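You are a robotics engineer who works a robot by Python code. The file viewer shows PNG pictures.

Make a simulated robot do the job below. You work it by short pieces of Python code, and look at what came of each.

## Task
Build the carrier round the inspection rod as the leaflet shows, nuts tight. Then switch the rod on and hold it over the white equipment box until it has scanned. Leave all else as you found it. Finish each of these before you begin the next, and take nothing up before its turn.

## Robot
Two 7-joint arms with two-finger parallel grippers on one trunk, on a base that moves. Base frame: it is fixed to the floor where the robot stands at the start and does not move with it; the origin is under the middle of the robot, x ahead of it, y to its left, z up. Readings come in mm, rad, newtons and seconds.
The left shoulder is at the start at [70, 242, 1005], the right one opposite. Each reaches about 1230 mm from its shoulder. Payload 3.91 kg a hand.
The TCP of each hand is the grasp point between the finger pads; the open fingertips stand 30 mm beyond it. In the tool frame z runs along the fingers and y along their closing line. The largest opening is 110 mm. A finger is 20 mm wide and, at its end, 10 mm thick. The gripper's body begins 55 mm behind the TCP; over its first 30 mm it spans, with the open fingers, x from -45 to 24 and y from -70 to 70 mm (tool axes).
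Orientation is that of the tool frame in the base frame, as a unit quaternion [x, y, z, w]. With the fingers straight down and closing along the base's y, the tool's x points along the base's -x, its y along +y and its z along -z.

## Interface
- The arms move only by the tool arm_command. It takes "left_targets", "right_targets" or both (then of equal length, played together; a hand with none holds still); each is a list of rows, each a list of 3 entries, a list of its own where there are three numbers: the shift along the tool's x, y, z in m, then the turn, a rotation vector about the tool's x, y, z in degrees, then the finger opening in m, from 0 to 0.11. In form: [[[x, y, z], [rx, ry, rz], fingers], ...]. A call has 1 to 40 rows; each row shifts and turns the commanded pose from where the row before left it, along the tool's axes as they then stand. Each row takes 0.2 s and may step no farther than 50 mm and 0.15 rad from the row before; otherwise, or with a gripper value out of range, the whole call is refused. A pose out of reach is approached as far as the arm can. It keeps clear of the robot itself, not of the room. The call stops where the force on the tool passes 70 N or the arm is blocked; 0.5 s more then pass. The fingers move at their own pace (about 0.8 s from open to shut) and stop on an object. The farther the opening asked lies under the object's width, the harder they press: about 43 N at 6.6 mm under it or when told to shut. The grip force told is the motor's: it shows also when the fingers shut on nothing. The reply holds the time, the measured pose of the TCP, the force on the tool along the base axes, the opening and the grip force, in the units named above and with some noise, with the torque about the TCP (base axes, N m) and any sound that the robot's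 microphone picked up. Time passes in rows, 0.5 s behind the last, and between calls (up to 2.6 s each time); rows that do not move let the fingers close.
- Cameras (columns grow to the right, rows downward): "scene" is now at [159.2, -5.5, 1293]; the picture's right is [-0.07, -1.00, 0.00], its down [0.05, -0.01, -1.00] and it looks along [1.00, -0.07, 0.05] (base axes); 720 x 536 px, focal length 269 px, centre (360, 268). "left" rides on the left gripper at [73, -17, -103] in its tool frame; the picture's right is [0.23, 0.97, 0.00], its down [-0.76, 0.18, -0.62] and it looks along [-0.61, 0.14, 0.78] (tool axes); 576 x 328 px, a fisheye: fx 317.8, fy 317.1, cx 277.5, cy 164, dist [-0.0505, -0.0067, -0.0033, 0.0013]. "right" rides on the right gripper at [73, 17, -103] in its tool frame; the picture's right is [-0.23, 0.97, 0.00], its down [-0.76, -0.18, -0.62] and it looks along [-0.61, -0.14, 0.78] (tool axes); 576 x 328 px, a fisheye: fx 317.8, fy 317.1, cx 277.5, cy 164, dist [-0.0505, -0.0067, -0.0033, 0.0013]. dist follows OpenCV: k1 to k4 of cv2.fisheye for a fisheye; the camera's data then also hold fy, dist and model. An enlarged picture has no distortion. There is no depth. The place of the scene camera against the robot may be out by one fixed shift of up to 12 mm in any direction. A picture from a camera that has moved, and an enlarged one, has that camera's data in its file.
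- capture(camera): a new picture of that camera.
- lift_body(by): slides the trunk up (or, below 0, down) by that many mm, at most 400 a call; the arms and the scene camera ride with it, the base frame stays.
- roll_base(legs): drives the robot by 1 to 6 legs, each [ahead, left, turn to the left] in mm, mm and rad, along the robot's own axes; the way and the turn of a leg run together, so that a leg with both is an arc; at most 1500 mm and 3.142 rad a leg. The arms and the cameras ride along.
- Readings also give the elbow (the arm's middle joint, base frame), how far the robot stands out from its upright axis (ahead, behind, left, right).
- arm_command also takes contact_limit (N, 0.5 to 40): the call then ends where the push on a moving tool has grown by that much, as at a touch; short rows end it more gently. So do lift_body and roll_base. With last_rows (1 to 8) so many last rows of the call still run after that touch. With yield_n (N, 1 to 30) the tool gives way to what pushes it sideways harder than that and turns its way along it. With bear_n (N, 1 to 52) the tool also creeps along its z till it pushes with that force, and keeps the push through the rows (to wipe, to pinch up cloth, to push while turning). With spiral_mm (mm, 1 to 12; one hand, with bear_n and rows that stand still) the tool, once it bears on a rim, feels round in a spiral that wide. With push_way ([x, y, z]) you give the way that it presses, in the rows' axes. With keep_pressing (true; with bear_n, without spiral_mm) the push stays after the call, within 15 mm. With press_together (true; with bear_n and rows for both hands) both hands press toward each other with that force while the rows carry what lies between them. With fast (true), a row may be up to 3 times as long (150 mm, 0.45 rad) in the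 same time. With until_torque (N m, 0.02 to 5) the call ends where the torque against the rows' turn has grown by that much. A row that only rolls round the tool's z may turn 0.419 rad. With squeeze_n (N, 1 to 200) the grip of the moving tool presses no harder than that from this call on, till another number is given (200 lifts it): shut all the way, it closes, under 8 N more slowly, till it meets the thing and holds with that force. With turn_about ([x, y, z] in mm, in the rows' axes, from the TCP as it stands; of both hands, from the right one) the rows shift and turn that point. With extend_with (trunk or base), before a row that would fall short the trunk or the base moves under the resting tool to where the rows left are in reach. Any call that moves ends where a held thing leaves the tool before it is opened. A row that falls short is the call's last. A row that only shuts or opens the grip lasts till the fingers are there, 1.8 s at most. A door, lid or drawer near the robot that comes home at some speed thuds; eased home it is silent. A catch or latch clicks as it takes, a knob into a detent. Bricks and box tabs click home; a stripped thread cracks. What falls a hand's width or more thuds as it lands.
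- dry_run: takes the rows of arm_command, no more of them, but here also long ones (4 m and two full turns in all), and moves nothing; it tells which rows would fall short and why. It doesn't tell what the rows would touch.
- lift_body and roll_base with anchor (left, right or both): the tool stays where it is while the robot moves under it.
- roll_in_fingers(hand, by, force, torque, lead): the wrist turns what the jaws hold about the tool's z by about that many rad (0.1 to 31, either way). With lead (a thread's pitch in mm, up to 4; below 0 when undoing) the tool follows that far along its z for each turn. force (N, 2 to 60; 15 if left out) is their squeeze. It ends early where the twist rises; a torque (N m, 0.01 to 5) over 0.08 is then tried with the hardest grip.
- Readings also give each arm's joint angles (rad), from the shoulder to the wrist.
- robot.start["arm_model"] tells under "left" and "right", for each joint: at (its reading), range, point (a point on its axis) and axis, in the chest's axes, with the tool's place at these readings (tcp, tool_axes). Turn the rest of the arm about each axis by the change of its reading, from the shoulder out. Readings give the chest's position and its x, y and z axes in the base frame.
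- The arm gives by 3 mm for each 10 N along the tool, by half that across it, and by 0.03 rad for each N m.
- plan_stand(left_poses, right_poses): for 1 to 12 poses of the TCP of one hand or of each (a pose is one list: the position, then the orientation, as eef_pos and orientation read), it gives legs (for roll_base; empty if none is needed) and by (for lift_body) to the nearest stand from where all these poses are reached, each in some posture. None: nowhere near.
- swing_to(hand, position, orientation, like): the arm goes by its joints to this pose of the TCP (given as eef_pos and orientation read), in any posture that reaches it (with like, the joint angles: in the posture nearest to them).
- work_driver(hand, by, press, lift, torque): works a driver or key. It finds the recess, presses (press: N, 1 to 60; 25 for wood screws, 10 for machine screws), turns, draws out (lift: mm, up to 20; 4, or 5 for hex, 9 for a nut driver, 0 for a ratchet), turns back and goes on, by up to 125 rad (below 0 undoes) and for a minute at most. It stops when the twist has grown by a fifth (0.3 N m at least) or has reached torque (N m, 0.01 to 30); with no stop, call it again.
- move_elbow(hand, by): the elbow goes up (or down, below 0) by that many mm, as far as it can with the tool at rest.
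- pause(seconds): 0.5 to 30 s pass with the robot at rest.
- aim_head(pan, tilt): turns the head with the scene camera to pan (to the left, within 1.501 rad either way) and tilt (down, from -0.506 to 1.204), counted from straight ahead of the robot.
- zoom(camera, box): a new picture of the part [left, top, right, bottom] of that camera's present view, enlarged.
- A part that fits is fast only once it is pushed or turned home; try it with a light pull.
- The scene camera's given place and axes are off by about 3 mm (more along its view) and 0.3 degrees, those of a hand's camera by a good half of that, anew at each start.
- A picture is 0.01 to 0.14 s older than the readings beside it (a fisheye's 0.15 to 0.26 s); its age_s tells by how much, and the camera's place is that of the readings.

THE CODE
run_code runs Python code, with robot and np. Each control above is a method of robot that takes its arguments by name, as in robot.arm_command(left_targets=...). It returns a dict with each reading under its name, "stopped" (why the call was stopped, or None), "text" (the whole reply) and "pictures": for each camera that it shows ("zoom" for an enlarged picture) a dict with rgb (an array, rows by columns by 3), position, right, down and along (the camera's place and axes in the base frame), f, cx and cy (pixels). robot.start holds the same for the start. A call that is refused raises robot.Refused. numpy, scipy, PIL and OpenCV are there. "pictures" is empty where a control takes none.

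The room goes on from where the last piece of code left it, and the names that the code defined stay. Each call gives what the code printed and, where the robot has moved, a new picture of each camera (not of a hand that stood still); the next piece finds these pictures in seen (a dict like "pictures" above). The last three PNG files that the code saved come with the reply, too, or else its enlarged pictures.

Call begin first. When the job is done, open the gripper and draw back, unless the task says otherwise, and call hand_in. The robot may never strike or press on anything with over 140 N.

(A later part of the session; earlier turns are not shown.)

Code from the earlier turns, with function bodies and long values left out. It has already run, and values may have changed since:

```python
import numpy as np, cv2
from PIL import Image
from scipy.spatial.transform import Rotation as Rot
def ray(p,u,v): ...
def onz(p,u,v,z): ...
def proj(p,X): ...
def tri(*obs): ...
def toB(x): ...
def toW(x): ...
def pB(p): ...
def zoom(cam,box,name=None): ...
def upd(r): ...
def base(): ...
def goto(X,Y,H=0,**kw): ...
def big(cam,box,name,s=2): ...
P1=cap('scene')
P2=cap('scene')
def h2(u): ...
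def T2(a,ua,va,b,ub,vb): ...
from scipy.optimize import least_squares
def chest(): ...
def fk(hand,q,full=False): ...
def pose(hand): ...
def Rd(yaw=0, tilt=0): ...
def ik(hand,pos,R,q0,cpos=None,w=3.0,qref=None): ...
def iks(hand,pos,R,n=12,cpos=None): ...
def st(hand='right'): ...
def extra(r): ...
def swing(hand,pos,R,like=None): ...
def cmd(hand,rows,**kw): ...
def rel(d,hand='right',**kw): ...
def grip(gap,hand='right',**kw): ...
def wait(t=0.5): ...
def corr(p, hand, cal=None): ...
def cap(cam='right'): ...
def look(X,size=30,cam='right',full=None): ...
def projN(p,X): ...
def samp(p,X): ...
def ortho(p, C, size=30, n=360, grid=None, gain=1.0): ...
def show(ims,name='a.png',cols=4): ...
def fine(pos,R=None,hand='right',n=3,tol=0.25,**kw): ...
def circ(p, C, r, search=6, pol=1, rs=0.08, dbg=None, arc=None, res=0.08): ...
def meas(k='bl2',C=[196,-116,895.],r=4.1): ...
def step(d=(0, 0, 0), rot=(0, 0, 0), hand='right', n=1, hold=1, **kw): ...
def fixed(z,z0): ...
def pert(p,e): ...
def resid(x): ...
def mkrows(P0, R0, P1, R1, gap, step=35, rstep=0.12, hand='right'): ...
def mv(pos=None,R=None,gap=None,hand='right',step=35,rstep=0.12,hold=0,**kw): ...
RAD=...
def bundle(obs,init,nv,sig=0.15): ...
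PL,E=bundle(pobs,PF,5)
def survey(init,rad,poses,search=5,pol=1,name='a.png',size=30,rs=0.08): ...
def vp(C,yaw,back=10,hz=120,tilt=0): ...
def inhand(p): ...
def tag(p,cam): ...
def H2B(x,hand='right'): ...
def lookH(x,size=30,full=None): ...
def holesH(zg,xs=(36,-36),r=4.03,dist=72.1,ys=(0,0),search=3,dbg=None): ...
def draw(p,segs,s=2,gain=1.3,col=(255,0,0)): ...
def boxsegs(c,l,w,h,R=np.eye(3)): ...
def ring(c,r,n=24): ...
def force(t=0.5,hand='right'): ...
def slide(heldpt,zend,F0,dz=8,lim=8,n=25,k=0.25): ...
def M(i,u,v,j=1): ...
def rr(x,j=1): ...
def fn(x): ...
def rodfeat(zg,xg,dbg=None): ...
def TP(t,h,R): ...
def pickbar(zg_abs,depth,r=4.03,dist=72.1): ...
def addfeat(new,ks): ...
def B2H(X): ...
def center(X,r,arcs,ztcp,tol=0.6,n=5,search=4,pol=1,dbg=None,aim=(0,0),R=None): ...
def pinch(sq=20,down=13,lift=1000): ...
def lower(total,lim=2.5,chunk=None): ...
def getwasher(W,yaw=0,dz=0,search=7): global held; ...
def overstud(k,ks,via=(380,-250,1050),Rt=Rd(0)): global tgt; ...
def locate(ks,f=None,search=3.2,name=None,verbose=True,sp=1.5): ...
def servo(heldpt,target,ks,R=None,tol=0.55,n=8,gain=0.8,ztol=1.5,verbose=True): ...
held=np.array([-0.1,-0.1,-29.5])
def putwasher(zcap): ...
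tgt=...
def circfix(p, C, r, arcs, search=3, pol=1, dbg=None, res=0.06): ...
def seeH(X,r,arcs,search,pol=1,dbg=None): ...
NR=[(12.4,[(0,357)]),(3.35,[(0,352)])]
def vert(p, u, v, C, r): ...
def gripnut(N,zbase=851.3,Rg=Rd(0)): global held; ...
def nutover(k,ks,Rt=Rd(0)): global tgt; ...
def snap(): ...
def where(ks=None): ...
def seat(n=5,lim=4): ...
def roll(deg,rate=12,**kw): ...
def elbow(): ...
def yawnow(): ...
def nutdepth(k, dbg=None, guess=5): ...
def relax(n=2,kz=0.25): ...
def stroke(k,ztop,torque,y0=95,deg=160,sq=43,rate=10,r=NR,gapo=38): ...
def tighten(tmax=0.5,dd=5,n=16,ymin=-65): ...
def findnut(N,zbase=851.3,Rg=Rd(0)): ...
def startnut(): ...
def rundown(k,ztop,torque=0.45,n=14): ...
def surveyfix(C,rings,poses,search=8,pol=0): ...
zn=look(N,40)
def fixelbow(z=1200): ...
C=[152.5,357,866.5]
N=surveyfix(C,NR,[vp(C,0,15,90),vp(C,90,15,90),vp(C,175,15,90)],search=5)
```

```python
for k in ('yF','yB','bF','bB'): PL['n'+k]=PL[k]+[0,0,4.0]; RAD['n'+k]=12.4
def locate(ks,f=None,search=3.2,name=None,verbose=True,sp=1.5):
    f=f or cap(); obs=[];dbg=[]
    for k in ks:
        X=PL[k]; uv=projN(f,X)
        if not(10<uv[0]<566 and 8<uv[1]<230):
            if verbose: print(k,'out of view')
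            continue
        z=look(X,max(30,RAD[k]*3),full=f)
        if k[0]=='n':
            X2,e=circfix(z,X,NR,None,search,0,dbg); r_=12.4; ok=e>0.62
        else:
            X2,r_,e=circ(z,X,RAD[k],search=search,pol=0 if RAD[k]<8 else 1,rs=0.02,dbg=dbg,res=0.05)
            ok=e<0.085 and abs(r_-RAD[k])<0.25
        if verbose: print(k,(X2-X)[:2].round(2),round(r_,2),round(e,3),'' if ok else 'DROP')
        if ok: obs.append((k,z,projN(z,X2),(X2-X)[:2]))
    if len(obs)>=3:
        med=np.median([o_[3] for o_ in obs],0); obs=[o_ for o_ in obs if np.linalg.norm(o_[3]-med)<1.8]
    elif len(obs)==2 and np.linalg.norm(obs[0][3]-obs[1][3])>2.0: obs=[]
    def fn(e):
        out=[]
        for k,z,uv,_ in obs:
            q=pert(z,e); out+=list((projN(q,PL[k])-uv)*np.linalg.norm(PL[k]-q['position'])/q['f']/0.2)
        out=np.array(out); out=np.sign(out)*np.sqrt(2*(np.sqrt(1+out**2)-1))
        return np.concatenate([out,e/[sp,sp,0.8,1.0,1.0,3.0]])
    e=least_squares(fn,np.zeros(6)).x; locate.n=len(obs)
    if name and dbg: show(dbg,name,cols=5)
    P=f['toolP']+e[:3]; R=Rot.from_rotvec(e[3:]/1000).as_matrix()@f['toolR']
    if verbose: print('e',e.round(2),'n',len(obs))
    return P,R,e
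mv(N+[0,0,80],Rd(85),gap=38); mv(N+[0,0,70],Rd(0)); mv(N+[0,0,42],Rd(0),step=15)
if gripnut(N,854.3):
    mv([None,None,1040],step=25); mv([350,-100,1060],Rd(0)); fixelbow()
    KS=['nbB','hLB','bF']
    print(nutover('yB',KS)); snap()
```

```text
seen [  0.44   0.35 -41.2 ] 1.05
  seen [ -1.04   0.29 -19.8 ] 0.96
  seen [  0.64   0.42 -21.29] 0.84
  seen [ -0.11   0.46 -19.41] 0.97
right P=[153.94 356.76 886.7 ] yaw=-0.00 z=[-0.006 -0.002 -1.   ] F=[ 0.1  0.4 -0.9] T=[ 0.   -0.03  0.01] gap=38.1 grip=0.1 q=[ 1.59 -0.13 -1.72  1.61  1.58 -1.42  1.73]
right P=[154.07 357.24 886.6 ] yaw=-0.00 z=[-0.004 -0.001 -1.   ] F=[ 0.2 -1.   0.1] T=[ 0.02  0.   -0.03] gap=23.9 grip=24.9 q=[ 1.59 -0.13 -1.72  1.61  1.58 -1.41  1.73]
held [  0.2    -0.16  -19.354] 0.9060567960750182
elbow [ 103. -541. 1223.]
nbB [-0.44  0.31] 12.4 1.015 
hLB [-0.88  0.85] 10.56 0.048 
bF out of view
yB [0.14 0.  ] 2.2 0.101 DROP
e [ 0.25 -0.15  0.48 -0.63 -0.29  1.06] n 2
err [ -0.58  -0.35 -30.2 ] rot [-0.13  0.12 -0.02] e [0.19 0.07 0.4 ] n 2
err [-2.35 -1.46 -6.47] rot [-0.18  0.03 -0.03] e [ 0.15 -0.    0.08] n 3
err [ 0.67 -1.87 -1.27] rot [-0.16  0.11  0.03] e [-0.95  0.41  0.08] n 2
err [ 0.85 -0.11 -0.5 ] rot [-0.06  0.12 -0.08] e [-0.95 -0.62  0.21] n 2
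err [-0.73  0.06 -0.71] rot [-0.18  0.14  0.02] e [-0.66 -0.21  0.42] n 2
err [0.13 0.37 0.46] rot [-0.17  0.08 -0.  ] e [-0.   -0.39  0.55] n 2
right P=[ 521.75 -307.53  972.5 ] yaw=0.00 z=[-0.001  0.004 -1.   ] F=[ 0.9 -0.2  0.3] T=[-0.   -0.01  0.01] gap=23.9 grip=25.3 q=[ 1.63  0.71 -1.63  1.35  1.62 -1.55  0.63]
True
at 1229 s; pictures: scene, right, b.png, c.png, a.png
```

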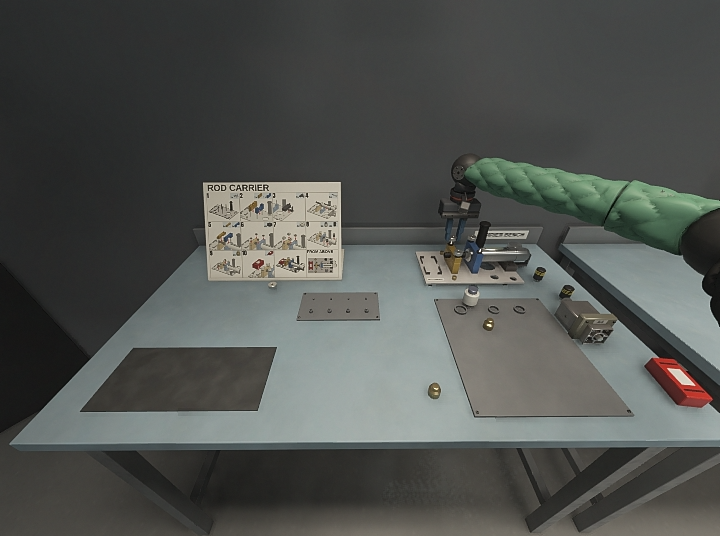

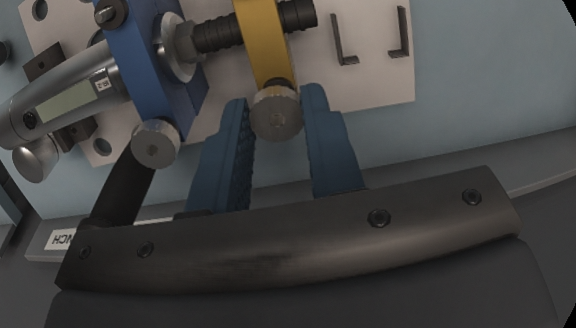

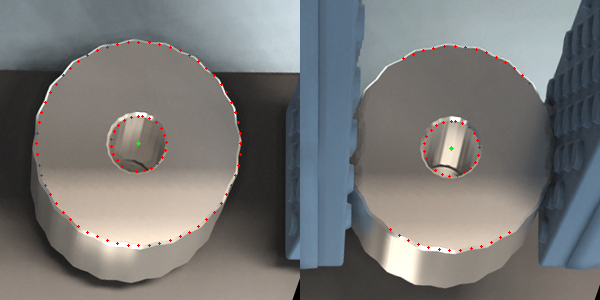

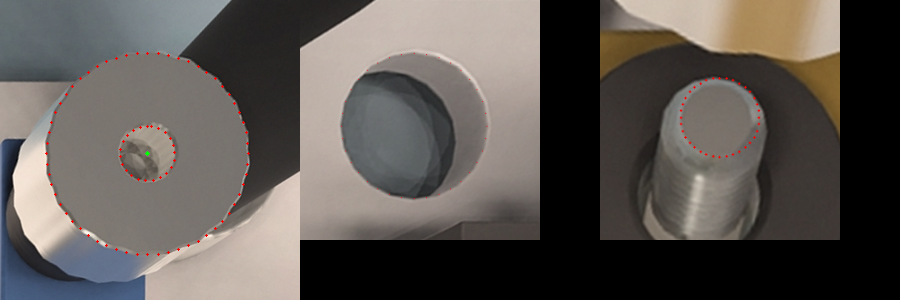

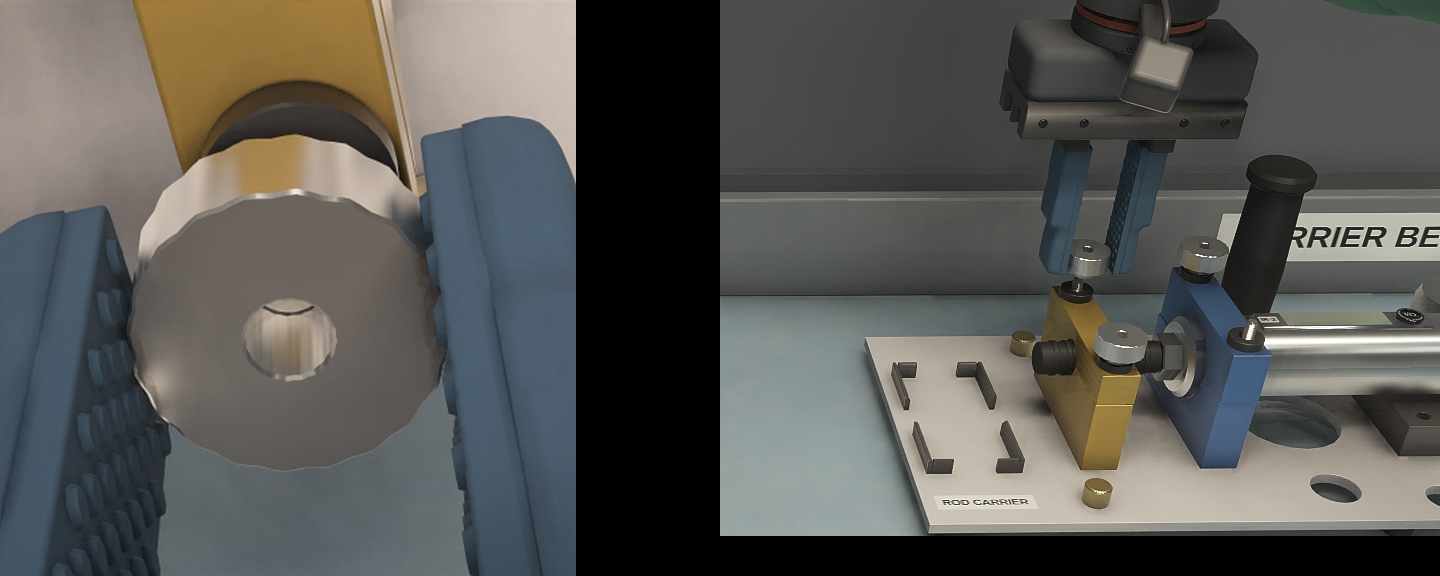

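```python
ok=startnut(); d=(H2B(held)-tgt)[2]; print(ok,d)
if ok and d<-3.8: rundown('yB',PL['yB'][2]+7.9)
else: snap()
```

```text
low [ 524.4  -307.76  933.55] True [0.  3.2 0. ]
  nut-stud [ 1.04 -0.29 -5.4 ] F [-0.9  3.7  0.1] n 3
  nut-stud [ 1.02 -0.27 -5.44] F [ 0.1  1.2 -1.5] n 3
  low [ 524.47 -307.71  933.55] True [-0.3  0.6  1.8]
  nut-stud [ 1.03 -0.26 -5.43] F [-0.2  0.3  1.9] n 3
  nut-stud [ 1.03 -0.26 -5.43] F [0.9 0.5 2.1] n 3
right P=[ 524.1  -307.64  965.6 ] yaw=-80.16 z=[ 0.006 -0.002 -1.   ] F=[-1.9  1.9  3.2] T=[ 0.03 -0.05  0.02] gap=23.9 grip=24.8 q=[ 1.59  0.71 -1.57  1.35  1.57 -1.57  2.03]
bottom [ 2.145 -0.412 -5.908]
pull True [ 4.313 -2.822 -0.6  ] [ 2.116 -0.324 -5.908]
True -5.90831223013447
stroke: off [-0.3  0.8] F0 [-0.3 -0.2  0. ] turned 160 F [ 4.9  0.3 -0.2] Tz -0.03 gap 23.5 elbow 1155.0
stroke: off [-0.4 -0.1] F0 [ 0.4  0.5 -0.1] turned 160 F [ 4.   3.8 -3.7] Tz 0.03 gap 21.9 elbow 1157.0
stroke: off [ 1.  -0.4] F0 [ 0.8 -0.   0.6] turned 160 F [-6.3  0.8  1.1] Tz 0.0 gap 23.8 elbow 1152.0
stroke: off [ 0.1 -0.4] F0 [-1.  -0.2  0.4] turned 160 F [ 2.6 -2.6  0.2] Tz 0.0 gap 22.1 elbow 1151.0
stroke: off [0.5 0.1] F0 [-0.9 -0.1  0.1] turned 160 F [0.9 2.7 0.9] Tz 0.05 gap 23.6 elbow 1146.0
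stroke: off [-0.3 -0.3] F0 [0.4 1.  0.5] turned 160 F [-1.5 -3.  -0.5] Tz -0.03 gap 22.2 elbow 1152.0
stroke: off [-0.1  0.3] F0 [-1.2 -0.6  0.6] turned 160 F [ 1.6  0.3 -0.1] Tz 0.03 gap 23.4 elbow 1153.0
stroke: off [ 0.9 -0.9] F0 [ 1.4 -0.4  0. ] turned 160 F [-1.3  0.3 -0.6] Tz 0.0 gap 21.8 elbow 1150.0
stroke: off [ 0.8 -0.3] F0 [-0.2 -0.4 -0.3] turned 160 F [1.7 2.3 0.2] Tz 0.31 gap 23.8 elbow 1151.0
  >> stopped in row 13 (right hand): the torque grew by the amount asked; the commanded pose is now the measured one
stroke: off [-0.3 -0.6] F0 [0.7 0.2 0. ] turned 68 F [-0.7 -0.1 -0.2] Tz -0.21 gap 22.2 elbow 1148.0
depth (np.float64(4.058396713559078), array([ 525.514, -306.02 ,  943.155]))
at 1376 s; pictures: scene, right, a.png
```

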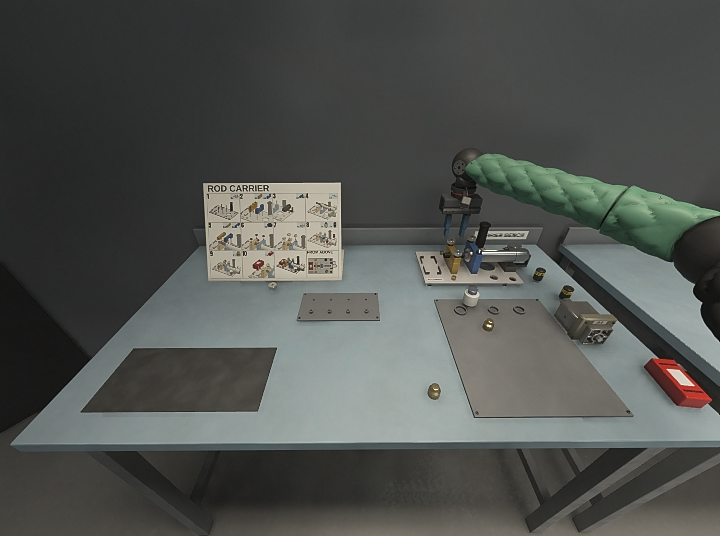

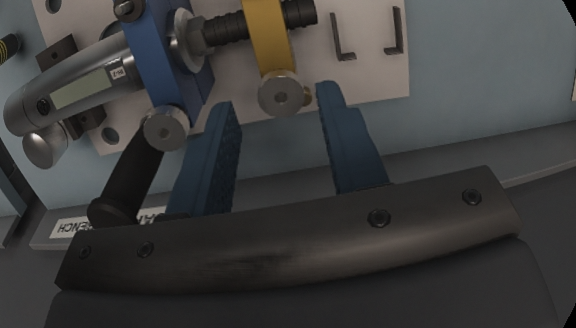

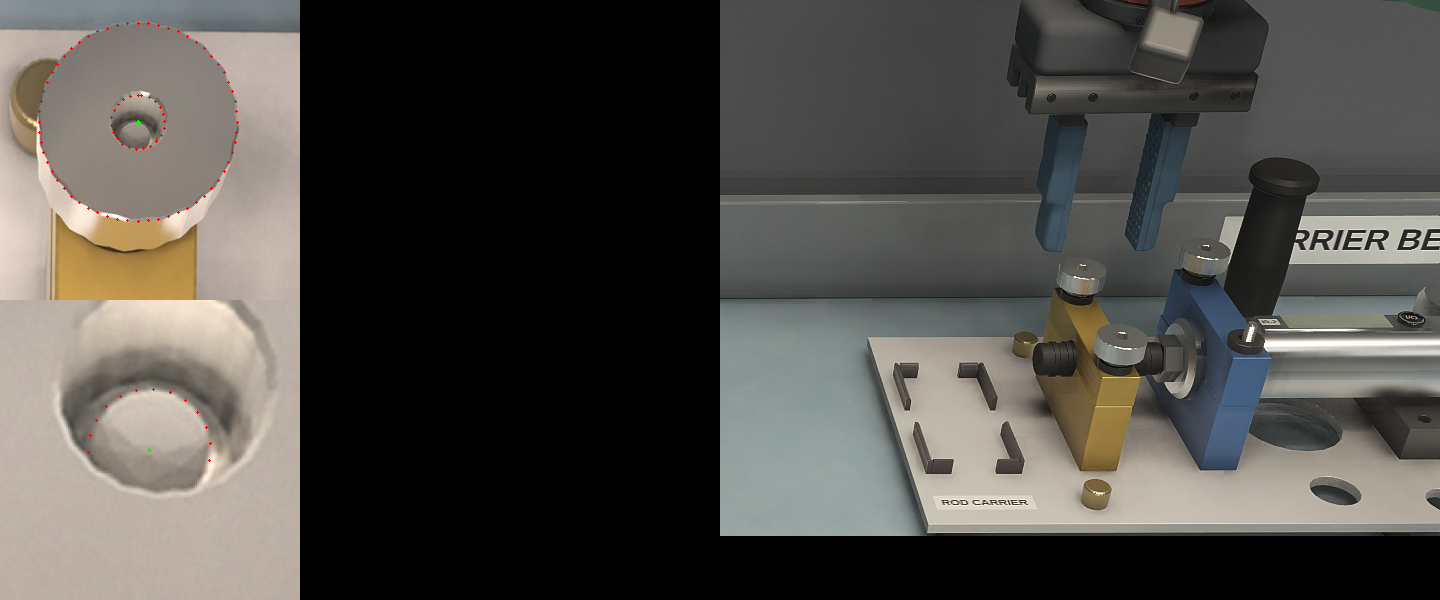

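```python
print(tri((P1,430,181),(P2,237,129)),tri((P1,292,181),(P2,87,129)),tri((P1,431,277),(P2,240,236)),tri((P1,292,277),(P2,95,237)))
mv([None,None,1050],Rd(0),step=25); mv([330,-50,1050],Rd(0)); fixelbow(1230); mv([340,259,1000],Rd(0),gap=38); wait(0.5); st(); print(elbow())
N=np.array([395,259,864.3]); dbg=[]; h,q=seeH(N,NR,None,9,0,dbg); N[:2]=H2B(h)[:2]; print(N,q); show(dbg,'c.png')
```

```text
(array([ 572.613,   48.501, 1114.157]), array([0.54, 0.54])) (array([ 580.835,  477.088, 1112.123]), array([0.5, 0.5])) (array([423.714,  49.458, 858.024]), array([0.55, 0.55])) (array([420.901, 468.032, 855.807]), array([2.05, 2.05]))
elbow [ 127. -508. 1194.]
right P=[341.5  261.15 996.6 ] yaw=0.25 z=[-0.002 -0.007 -1.   ] F=[-0.4  0.  -0.1] T=[-0.02 -0.   -0.01] gap=38.1 grip=0.2 q=[ 1.62  0.03 -1.55  1.41  1.61 -1.6   1.37]
[ 197. -224. 1178.]
[397.449 259.211 864.3  ] 0.9675826940309995
at 1382 s; pictures: scene, right, c.png
```

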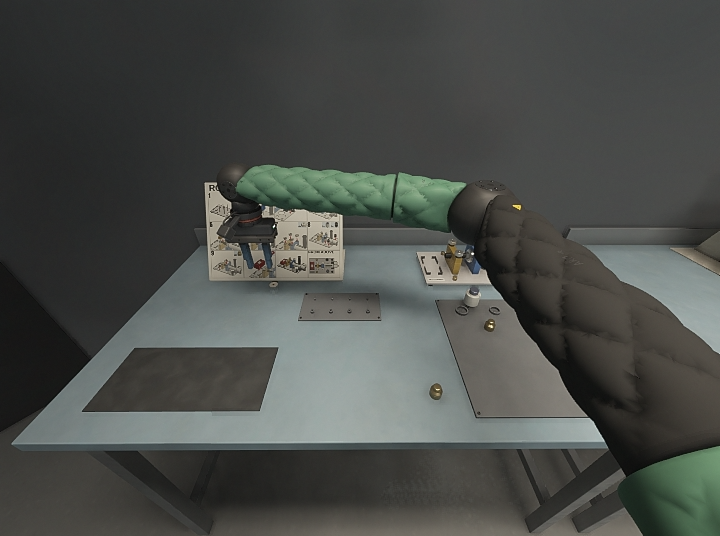

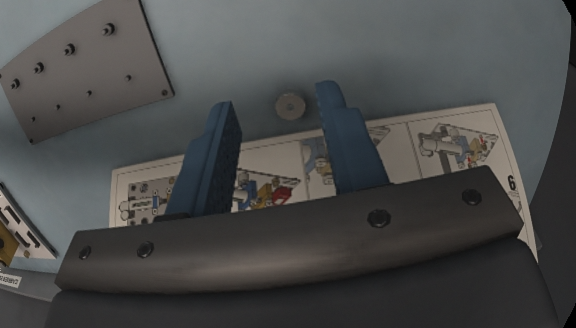

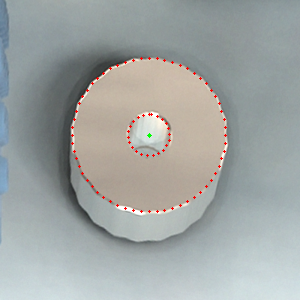

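```python
mv(N+[0,0,70],Rd(0),step=20); mv(N+[0,0,42],Rd(0),step=10,contact_limit=5)
if gripnut(N):
    mv([360,259,1000],step=25); mv([350,-100,1060],Rd(0)); fixelbow(1230)
    KS=['nyF','hW','hLF']
    ok=nutover('bF',KS); print(ok); snap()
```

```text
seen [ -0.84   0.72 -43.3 ] 1.0
  seen [  0.77   1.1  -21.6 ] 0.97
  seen [ -1.82   0.63 -17.4 ] 1.17
  seen [  0.46  -0.09 -21.8 ] 1.05
right P=[395.6  260.52 886.1 ] yaw=0.16 z=[ 0.001 -0.002 -1.   ] F=[ 0.7  0.  -0.2] T=[ 0.01  0.01 -0.01] gap=38.1 grip=0.1 q=[ 1.51 -0.01 -1.62  1.25  1.52 -1.5   1.25]
right P=[395.87 260.34 886.4 ] yaw=0.16 z=[-0.001  0.007 -1.   ] F=[-0.4  0.5  1.8] T=[ 0.04 -0.01 -0.04] gap=22.3 grip=24.5 q=[ 1.51 -0.01 -1.62  1.25  1.52 -1.5   1.25]
held [  0.11  -0.13 -21.95] 0.7696919763192501
elbow [ 108. -540. 1197.]
nyF [ 0.76 -0.17] 12.4 0.726 
hW [2.22 2.29] 12.65 0.05 
hLF [1.29 2.41] 10.66 0.033 
bF [-1.9   2.07] 1.81 0.23 DROP
e [-1.76 -2.32 -0.19 -0.17  0.12  2.84] n 2
err [  3.8    3.08 -30.25] rot [-0.1   0.28 -0.53] e [-1.68 -2.34 -0.18] n 2
err [ 0.64 -0.73 -5.66] rot [-0.18  0.19  0.07] e [-0.65 -2.43  0.02] n 2
err [-0.68  0.07 -1.32] rot [-0.07  0.17  0.03] e [-1.61 -2.44 -0.21] n 2
err [ 0.1  -1.1  -0.81] rot [-0.2   0.18 -0.  ] e [-0.64 -2.55 -0.13] n 2
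err [-0.23  0.15 -0.38] rot [-0.1   0.19  0.09] e [-1.51 -2.38 -0.35] n 2
right P=[ 451.74 -370.76  988.9 ] yaw=-0.25 z=[ 0.004  0.001 -1.   ] F=[-0.6 -0.9 -0.3] T=[-0.01  0.    0.01] gap=22.3 grip=24.7 q=[ 1.55  0.89 -1.5   1.55  1.55 -1.62  0.65]
True
at 1410 s; pictures: scene, right, b.png, c.png, a.png
```

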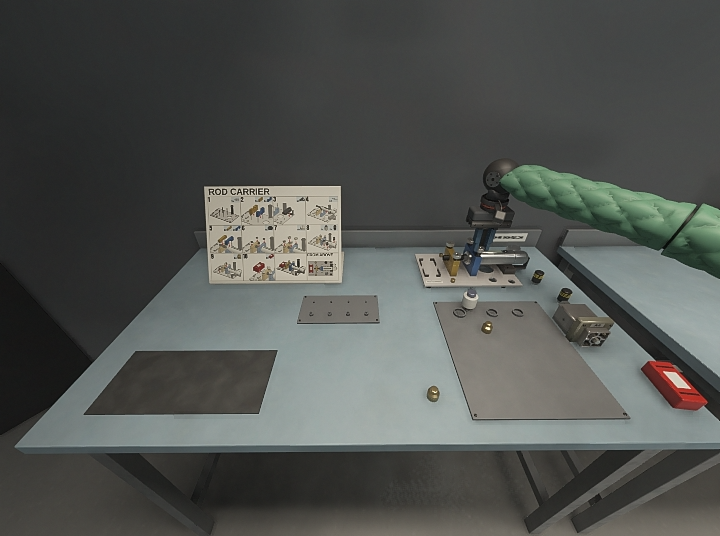

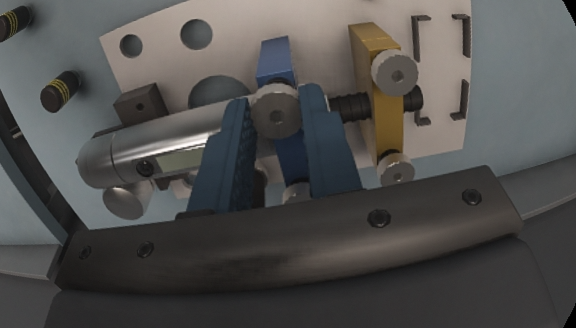

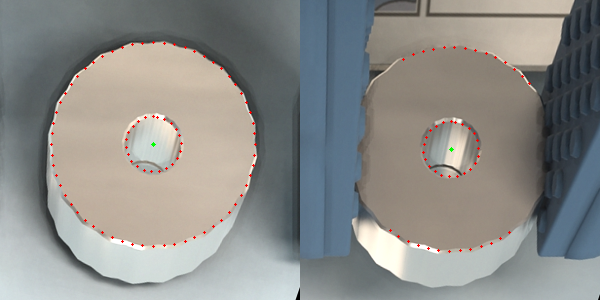

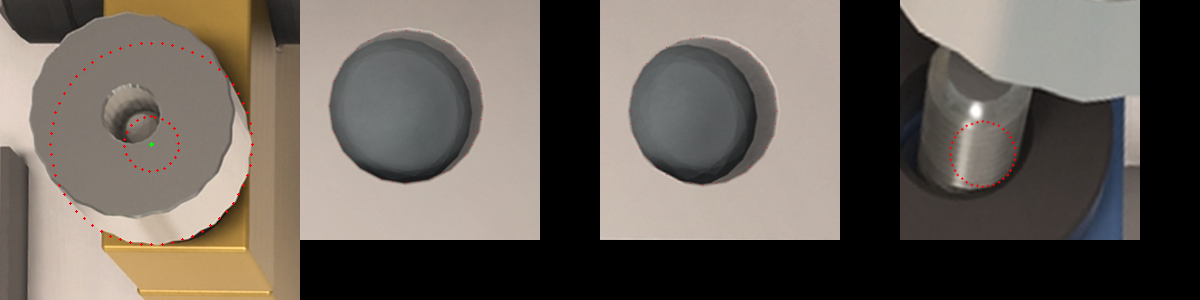

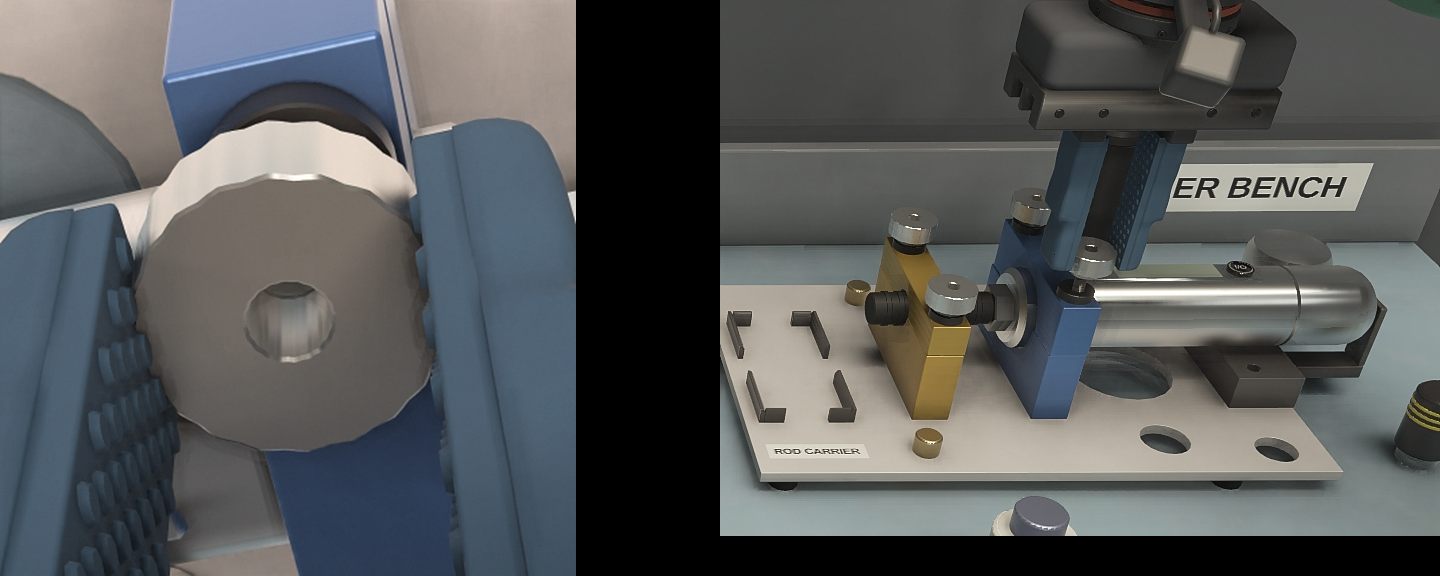

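```python
def register(ks,poses,search=6):
    src=[];dst=[];dbg=[]
    for pos,R in poses:
        if pos is not None: mv(pos,R)
        wait(0.5); f=cap()
        for k in ks:
            X=PL[k]; uv=projN(f,X)
            if not(15<uv[0]<560 and 12<uv[1]<190): continue
            z=look(X,max(40,RAD[k]*3.5),full=f)
            if k[0]=='n': X2,e=circfix(z,X,NR,None,search,0,dbg); ok=e>0.78
            else:
                X2,r_,e=circ(z,X,RAD[k],search=search,pol=1,rs=0.02,dbg=dbg,res=0.06); ok=e<0.085 and abs(r_-RAD[k])<0.25
            print(k,(X2-X)[:2].round(2),round(e,2),'' if ok else 'DROP')
            if ok: src.append(X[:2]); dst.append(X2[:2])
    src=np.array(src); dst=np.array(dst); c=np.array([487,-370.])
    def T(x,p): 
        ca,sa=np.cos(x[2]),np.sin(x[2]); return (p-c)@np.array([[ca,sa],[-sa,ca]])+c+x[:2]
    so=least_squares(lambda x:(T(x,src)-dst).ravel(),[0,0,0],loss='soft_l1',f_scale=0.7); x=so.x
    print('shift',x[:2],'turn',np.degrees(x[2]),'rms',so.fun.std())
    for k in PL: PL[k]=np.array([*T(x,PL[k][:2]),PL[k][2]])
    register.yaw+=np.degrees(x[2]); show([cv2.resize(d,(160,160)) for d in dbg],'c.png',cols=8)
register.yaw=0.27
step((0,0,10),n=2)
register(['hW','hLF','nyF','nyB'],[(None,None),([445,-375,1030],Rd(0)),([440,-360,1010],Rd(0))])
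tgt=PL['bF']; KS=['nyF','nyB','hW','hLF']
mv(TP(tgt+[0,0,12],held,Rd(0)),Rd(0),step=10); print(servo(held*[0.5,0.5,1],tgt+[0,0,2],KS,Rd(0),tol=0.5,n=10)); snap()
```

```text
hW [1.18 2.01] 0.05 
hLF [0.09 2.33] 0.05 
nyF [3.29 1.31] 1.07 
nyB [3.29 0.08] 0.95 
hW [0.87 2.73] 0.05 
hLF [-0.05  2.88] 0.05 
nyF [3.05 2.63] 1.0 
nyB [3.14 1.49] 0.93 
hW [1.38 0.78] 0.05 
hLF [0.47 0.92] 0.05 
nyF [3.62 0.62] 1.02 
nyB [ 3.62 -0.52] 0.95 
shift [2.199 0.797] turn -1.0359509286051243 rms 0.611737919961883
err [ 0.87 -1.2  -8.42] rot [-0.25 -0.04 -0.27] e [ 0.28 -0.13 -0.12] n 4
err [-0.39  0.14 -2.43] rot [-0.25 -0.03 -0.25] e [ 0.15 -0.06 -0.31] n 4
err [ 0.4  -0.17 -0.89] rot [-0.27 -0.01 -0.3 ] e [ 0.36 -0.25  0.95] n 4
True
at 1417 s; pictures: scene, c.png, a.png
```

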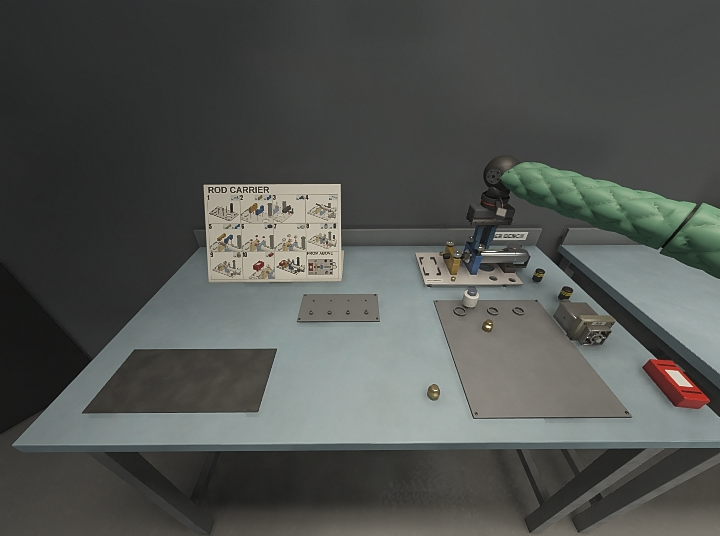

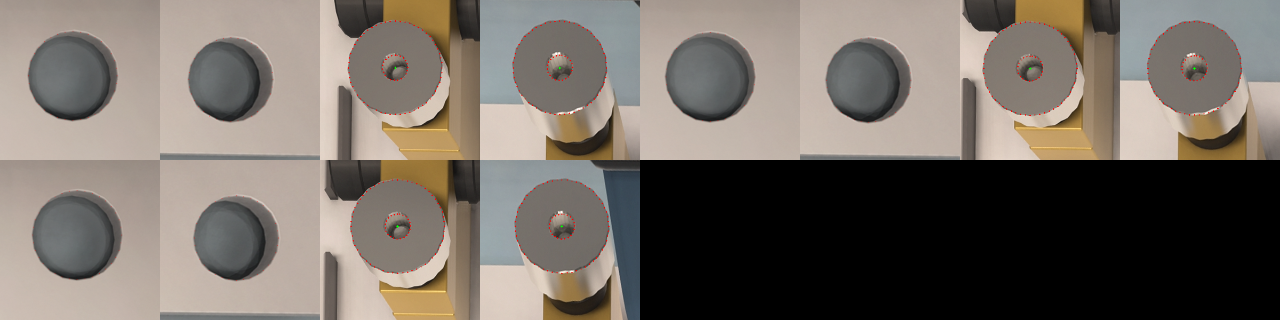

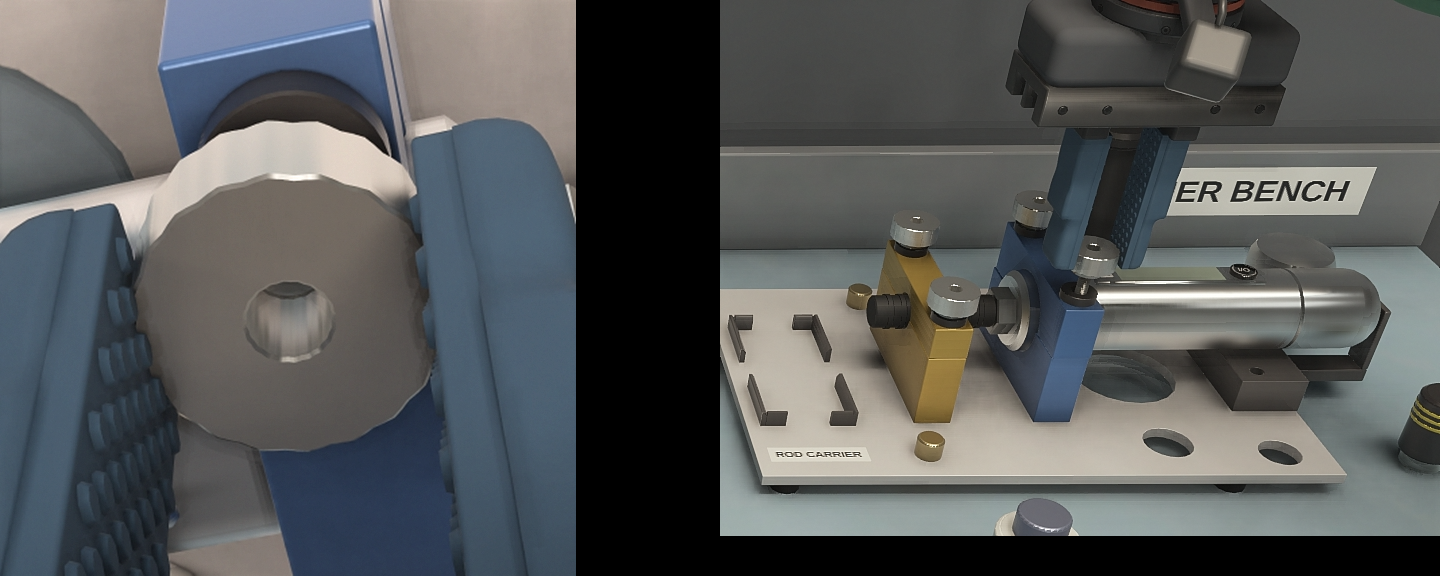

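```python
ok=startnut(); d=(H2B(held)-tgt)[2]; print(ok,d)
if ok and d<-3.8: rundown('bF',PL['bF'][2]+7.9)
else: snap()
```

```text
low [ 452.57 -372.18  948.25] True [-0.1  0.  -0.8]
  nut-stud [-0.03 -0.03 -2.74] F [ 0.6 -0.3 -1.2] n 4
  low [ 451.67 -370.9   946.25] True [0.2 0.1 0.4]
  nut-stud [ 0.2   0.06 -5.17] F [ 0.3 -0.6 -0.4] n 3
  low [ 452.36 -371.81  946.55] True [ 1.   0.3 -0.1]
  nut-stud [-0.08 -0.31 -5.32] F [-0.4  0.6 -0.7] n 3
  low [ 452.39 -371.72  946.55] True [0.9 0.1 0.2]
  nut-stud [-0.03 -0.24 -5.4 ] F [ 0.  -0.2  2.1] n 3
  nut-stud [-0.11  0.11 -5.47] F [-0.2 -1.4  2.6] n 3
right P=[ 453.87 -371.33  981.  ] yaw=-80.04 z=[ 0.004 -0.004 -1.   ] F=[ 1.  -1.7  1.4] T=[ 0.01 -0.04  0.01] gap=22.3 grip=24.2 q=[ 1.48  0.88 -1.4   1.54  1.5  -1.67  2.04]
bottom [ 1.566 -0.075 -5.164]
pull True [-0.626  1.516 -0.8  ] [ 1.569 -0.005 -5.164]
True -5.164473984722122
stroke: off [-0.5 -0.5] F0 [-0.   1.1  0.4] turned 160 F [-1. -2.  2.] Tz 0.04 gap 22.0 elbow 1127.0
stroke: off [ 1.6 -0. ] F0 [-1.8 -0.1 -0.2] turned 160 F [-0.6  1.7 -0.2] Tz 0.0 gap 23.8 elbow 1128.0
stroke: off [ 0.6 -0.3] F0 [0.6 0.  0.6] turned 160 F [-1.4  1.8  1.7] Tz 0.02 gap 22.0 elbow 1129.0
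stroke: off [-0.2 -0.6] F0 [ 1.5 -0.8  0.4] turned 160 F [ 2.  -1.3  0.5] Tz 0.0 gap 23.8 elbow 1125.0
stroke: off [-1.   0.2] F0 [-1.1 -0.  -0.4] turned 160 F [0.3 0.6 1.3] Tz -0.02 gap 22.0 elbow 1127.0
stroke: off [-0.4 -0.1] F0 [ 0.7  0.  -0.6] turned 160 F [ 0.  -2.6  1.6] Tz -0.05 gap 23.9 elbow 1128.0
stroke: off [0.1 0.4] F0 [-2.2  1.1 -0.7] turned 160 F [-5.4  1.9  0.2] Tz 0.04 gap 21.9 elbow 1129.0
stroke: off [0.2 0.4] F0 [1.1 0.7 0. ] turned 160 F [-5.2  3.9  0.4] Tz 0.04 gap 23.6 elbow 1124.0
stroke: off [ 0.1 -0.4] F0 [ 1.5 -1.4 -0.5] turned 159 F [-0.8  0.   3. ] Tz 0.25 gap 21.8 elbow 1126.0
  >> stopped in row 20 (right hand): the torque grew by the amount asked; the commanded pose is now the measured one
stroke: off [-0.4  1.4] F0 [-0.8 -1.3  0.3] turned 114 F [1.  1.8 0.5] Tz -0.07 gap 22.2 elbow 1126.0
depth (np.float64(4.045094090111941), array([ 451.584, -370.985,  955.215]))
at 1563 s; pictures: scene, right, a.png
```

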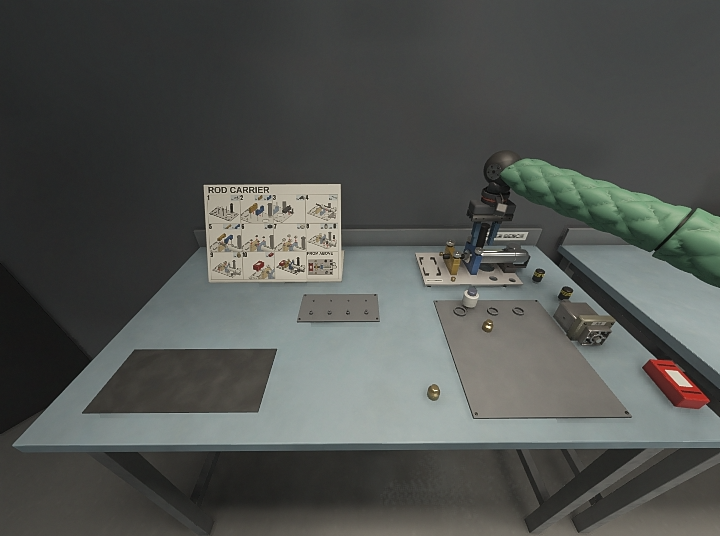

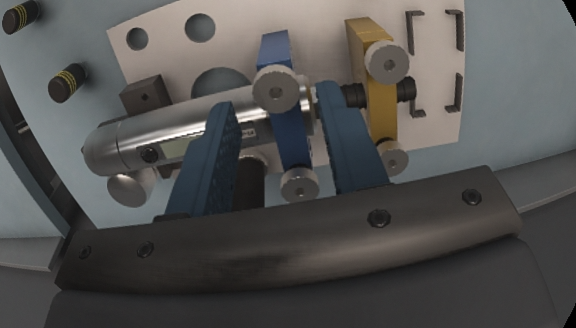

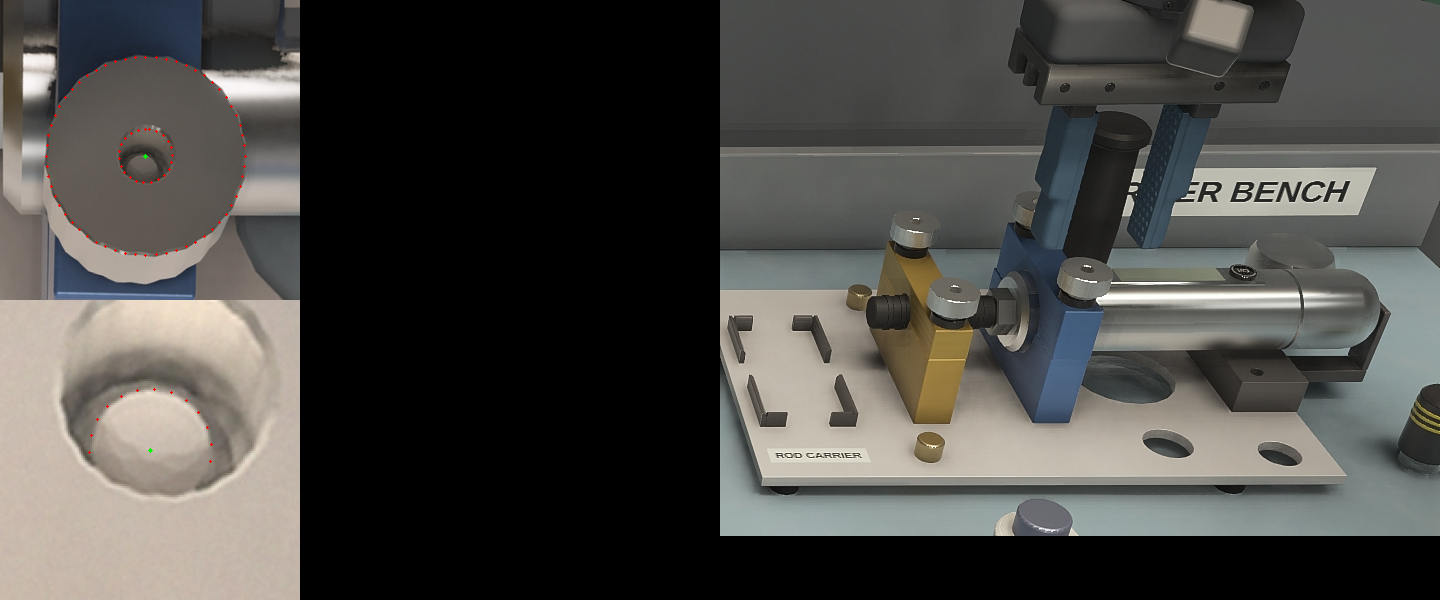

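```python
fixelbow(1230)
res,t=stroke('bF',PL['bF'][2]+3.8,0.6,rate=5)
grip(38); mv(PL['bF']+[0,0,50],Rd(0)); wait(0.5); dbg=[]; print('depth',nutdepth('bF',dbg,4))
register(['hW','hLF','nyF','nyB','nbF'],[(None,None),([445,-375,1030],Rd(0))],search=8)
```

```text
elbow [  22. -638. 1222.]
  >> stopped in row 7 (right hand): the torque grew by the amount asked; the commanded pose is now the measured one
stroke: off [0.4 0.7] F0 [-1.9  1.4  2.3] turned 26 F [-1.6  1.  -0.9] Tz 0.05 gap 22.5 elbow 1201.0
depth (np.float64(4.121662642087267), array([ 451.284, -370.655,  955.215]))
hW [-0.95  0.63] 0.05 
hLF [-0.89  0.76] 0.04 
nyF [-0.86  0.67] 1.04 
nyB [-1.01  0.82] 0.78 
nbF [-1.04  0.79] 1.08 
hW [-1.79  1.06] 0.05 
hLF [-1.71  1.15] 0.04 
nyF [-1.79  1.18] 1.01 
nyB [-1.76  1.42] 0.77 DROP
nbF [-1.97  1.21] 0.98 
shift [-1.305  0.889] turn -0.04028666802976617 rms 0.3448533180135825
at 1578 s; pictures: scene, right, c.png
```

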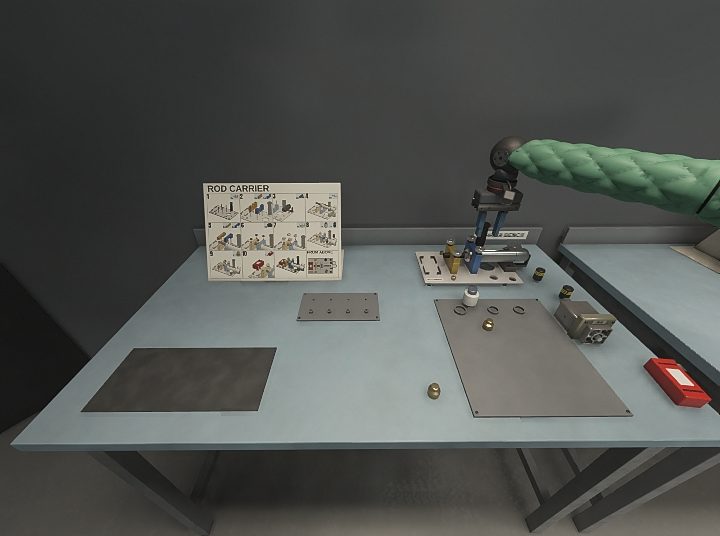

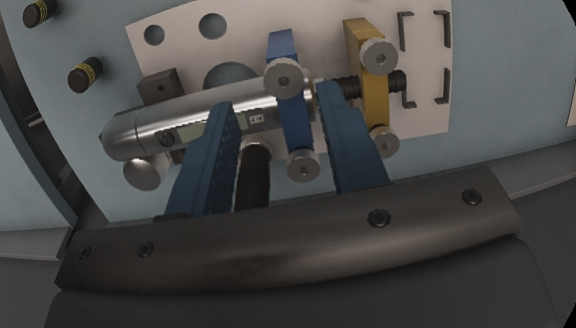

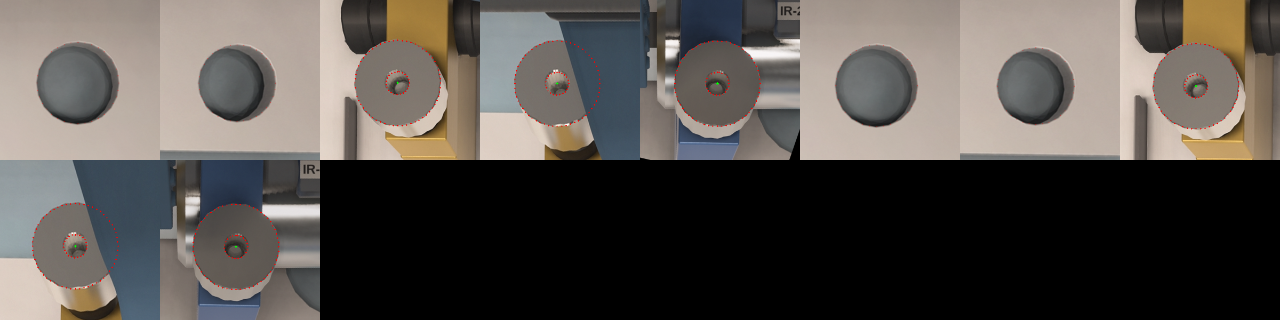

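```python
for k in ('yB','bB','yF'):
    mv(PL[k]+[0,0,75],Rd(0)); mv(PL[k]+[0,0,55],Rd(95)); fixelbow(1230)
    res,t=stroke(k,PL[k][2]+3.8,0.6,rate=5,deg=100)
    grip(38); step((0,0,30),n=3); mv(PL[k]+[0,0,55],Rd(0)); wait(0.5); print(k,'depth',nutdepth(k,None,4)); mv([None,None,1030])
    if not res['stopped']: break
register(['hW','hLF','nyF','nbF'],[([445,-375,1030],Rd(0)),([440,-345,1030],Rd(0))],search=8)
```

```text
elbow [  87. -568. 1201.]
  >> stopped in row 8 (right hand): the torque grew by the amount asked; the commanded pose is now the measured one
stroke: off [ 0.5 -0.1] F0 [-0.3 -0.2  0.6] turned 32 F [-0.4  0.1 -1.5] Tz 0.05 gap 22.6 elbow 1190.0
yB depth (np.float64(4.047648697086228), array([ 524.157, -307.224,  943.155]))
elbow [  67. -597. 1201.]
  >> stopped in row 6 (right hand): the torque grew by the amount asked; the commanded pose is now the measured one
stroke: off [-0.4 -0.6] F0 [1.1 0.6 0. ] turned 20 F [ 4.7 -1.   5.1] Tz 0.05 gap 22.2 elbow 1190.0
bB depth (np.float64(4.021681671001847), array([ 522.633, -371.377,  954.976]))
elbow [  48. -615. 1206.]
  >> stopped in row 6 (right hand): the torque grew by the amount asked; the commanded pose is now the measured one
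stroke: off [-0.2  0.7] F0 [-2.4  0.  -0.3] turned 19 F [ 0.5 -0.7  0.4] Tz 0.05 gap 22.4 elbow 1195.0
yF depth (np.float64(4.123167917789744), array([ 451.648, -306.621,  942.994]))
hW [ 0.11 -1.59] 0.05 
hLF [ 0.1  -1.55] 0.04 
nyF [ 0.13 -1.46] 1.01 
nbF [-0.02 -1.4 ] 0.97 
hW [ 0.55 -0.15] 0.06 
hLF [ 0.58 -0.13] 0.05 
nyF [ 0.52 -0.05] 0.87 
nbF [ 0.52 -0.02] 1.0 
shift [ 0.306 -0.779] turn 0.015552267290668876 rms 0.5287314903316503
at 1628 s; pictures: scene, right, c.png
```

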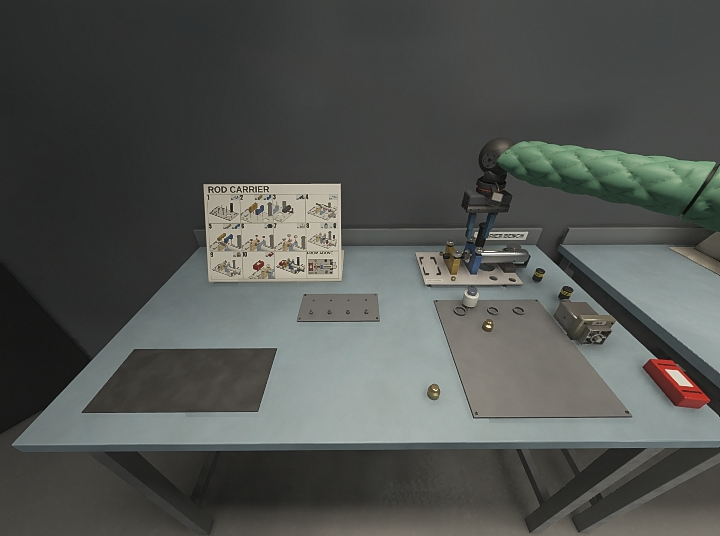

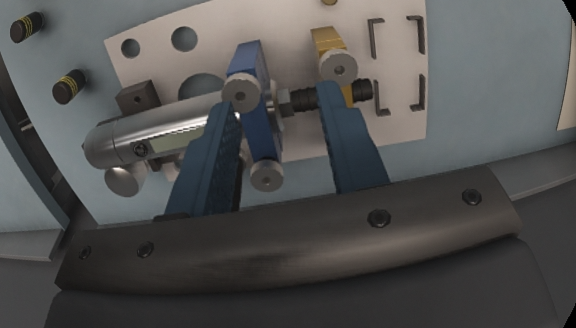

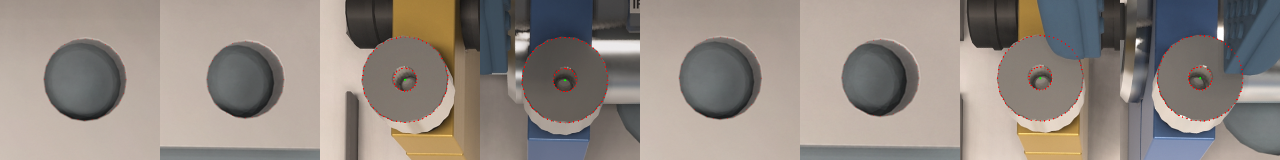

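```python
mv([330,-300,1070],Rd(0),gap=70)
goto(-420,-200); fixelbow(1230)
C=np.array([310,-309,912.])
mv(C+[-15,0,100],Rd(0)); wait(0.6); z1=look(C-[0,0,20],70)
mv(C+[0,-15,100],Rd(90)); wait(0.6); z2=look(C-[0,0,20],70)
mv(C+[-80,0,70],Rd(0)); mv(C+[-85,0,10],Rd(0,35),step=15); wait(0.6); z3=look(C-[0,0,28],75); st(); print(elbow())
mv(C+[-60,0,90],Rd(0)); fixelbow(1230)
show([ortho(z1,C,70,576,grid=5,gain=1.2),ortho(z2,C,70,576,grid=5,gain=1.2),z3['rgb'][::-1,::-1]])
```

```text
base [-415.923 -189.55    -0.004]
elbow [ -22. -854. 1240.]
right P=[ 227.44 -307.28  919.7 ] yaw=0.29 z=[ 0.58  -0.004 -0.815] F=[-0.7 -0.   0. ] T=[ 0.02  0.   -0.01] gap=70.5 grip=0.0 q=[ 1.65  0.79 -1.85  2.33  0.82 -1.39  1.66]
[  56. -796. 1181.]
elbow [  63. -776. 1226.]
at 1646 s; pictures: scene, right, left, a.png
```

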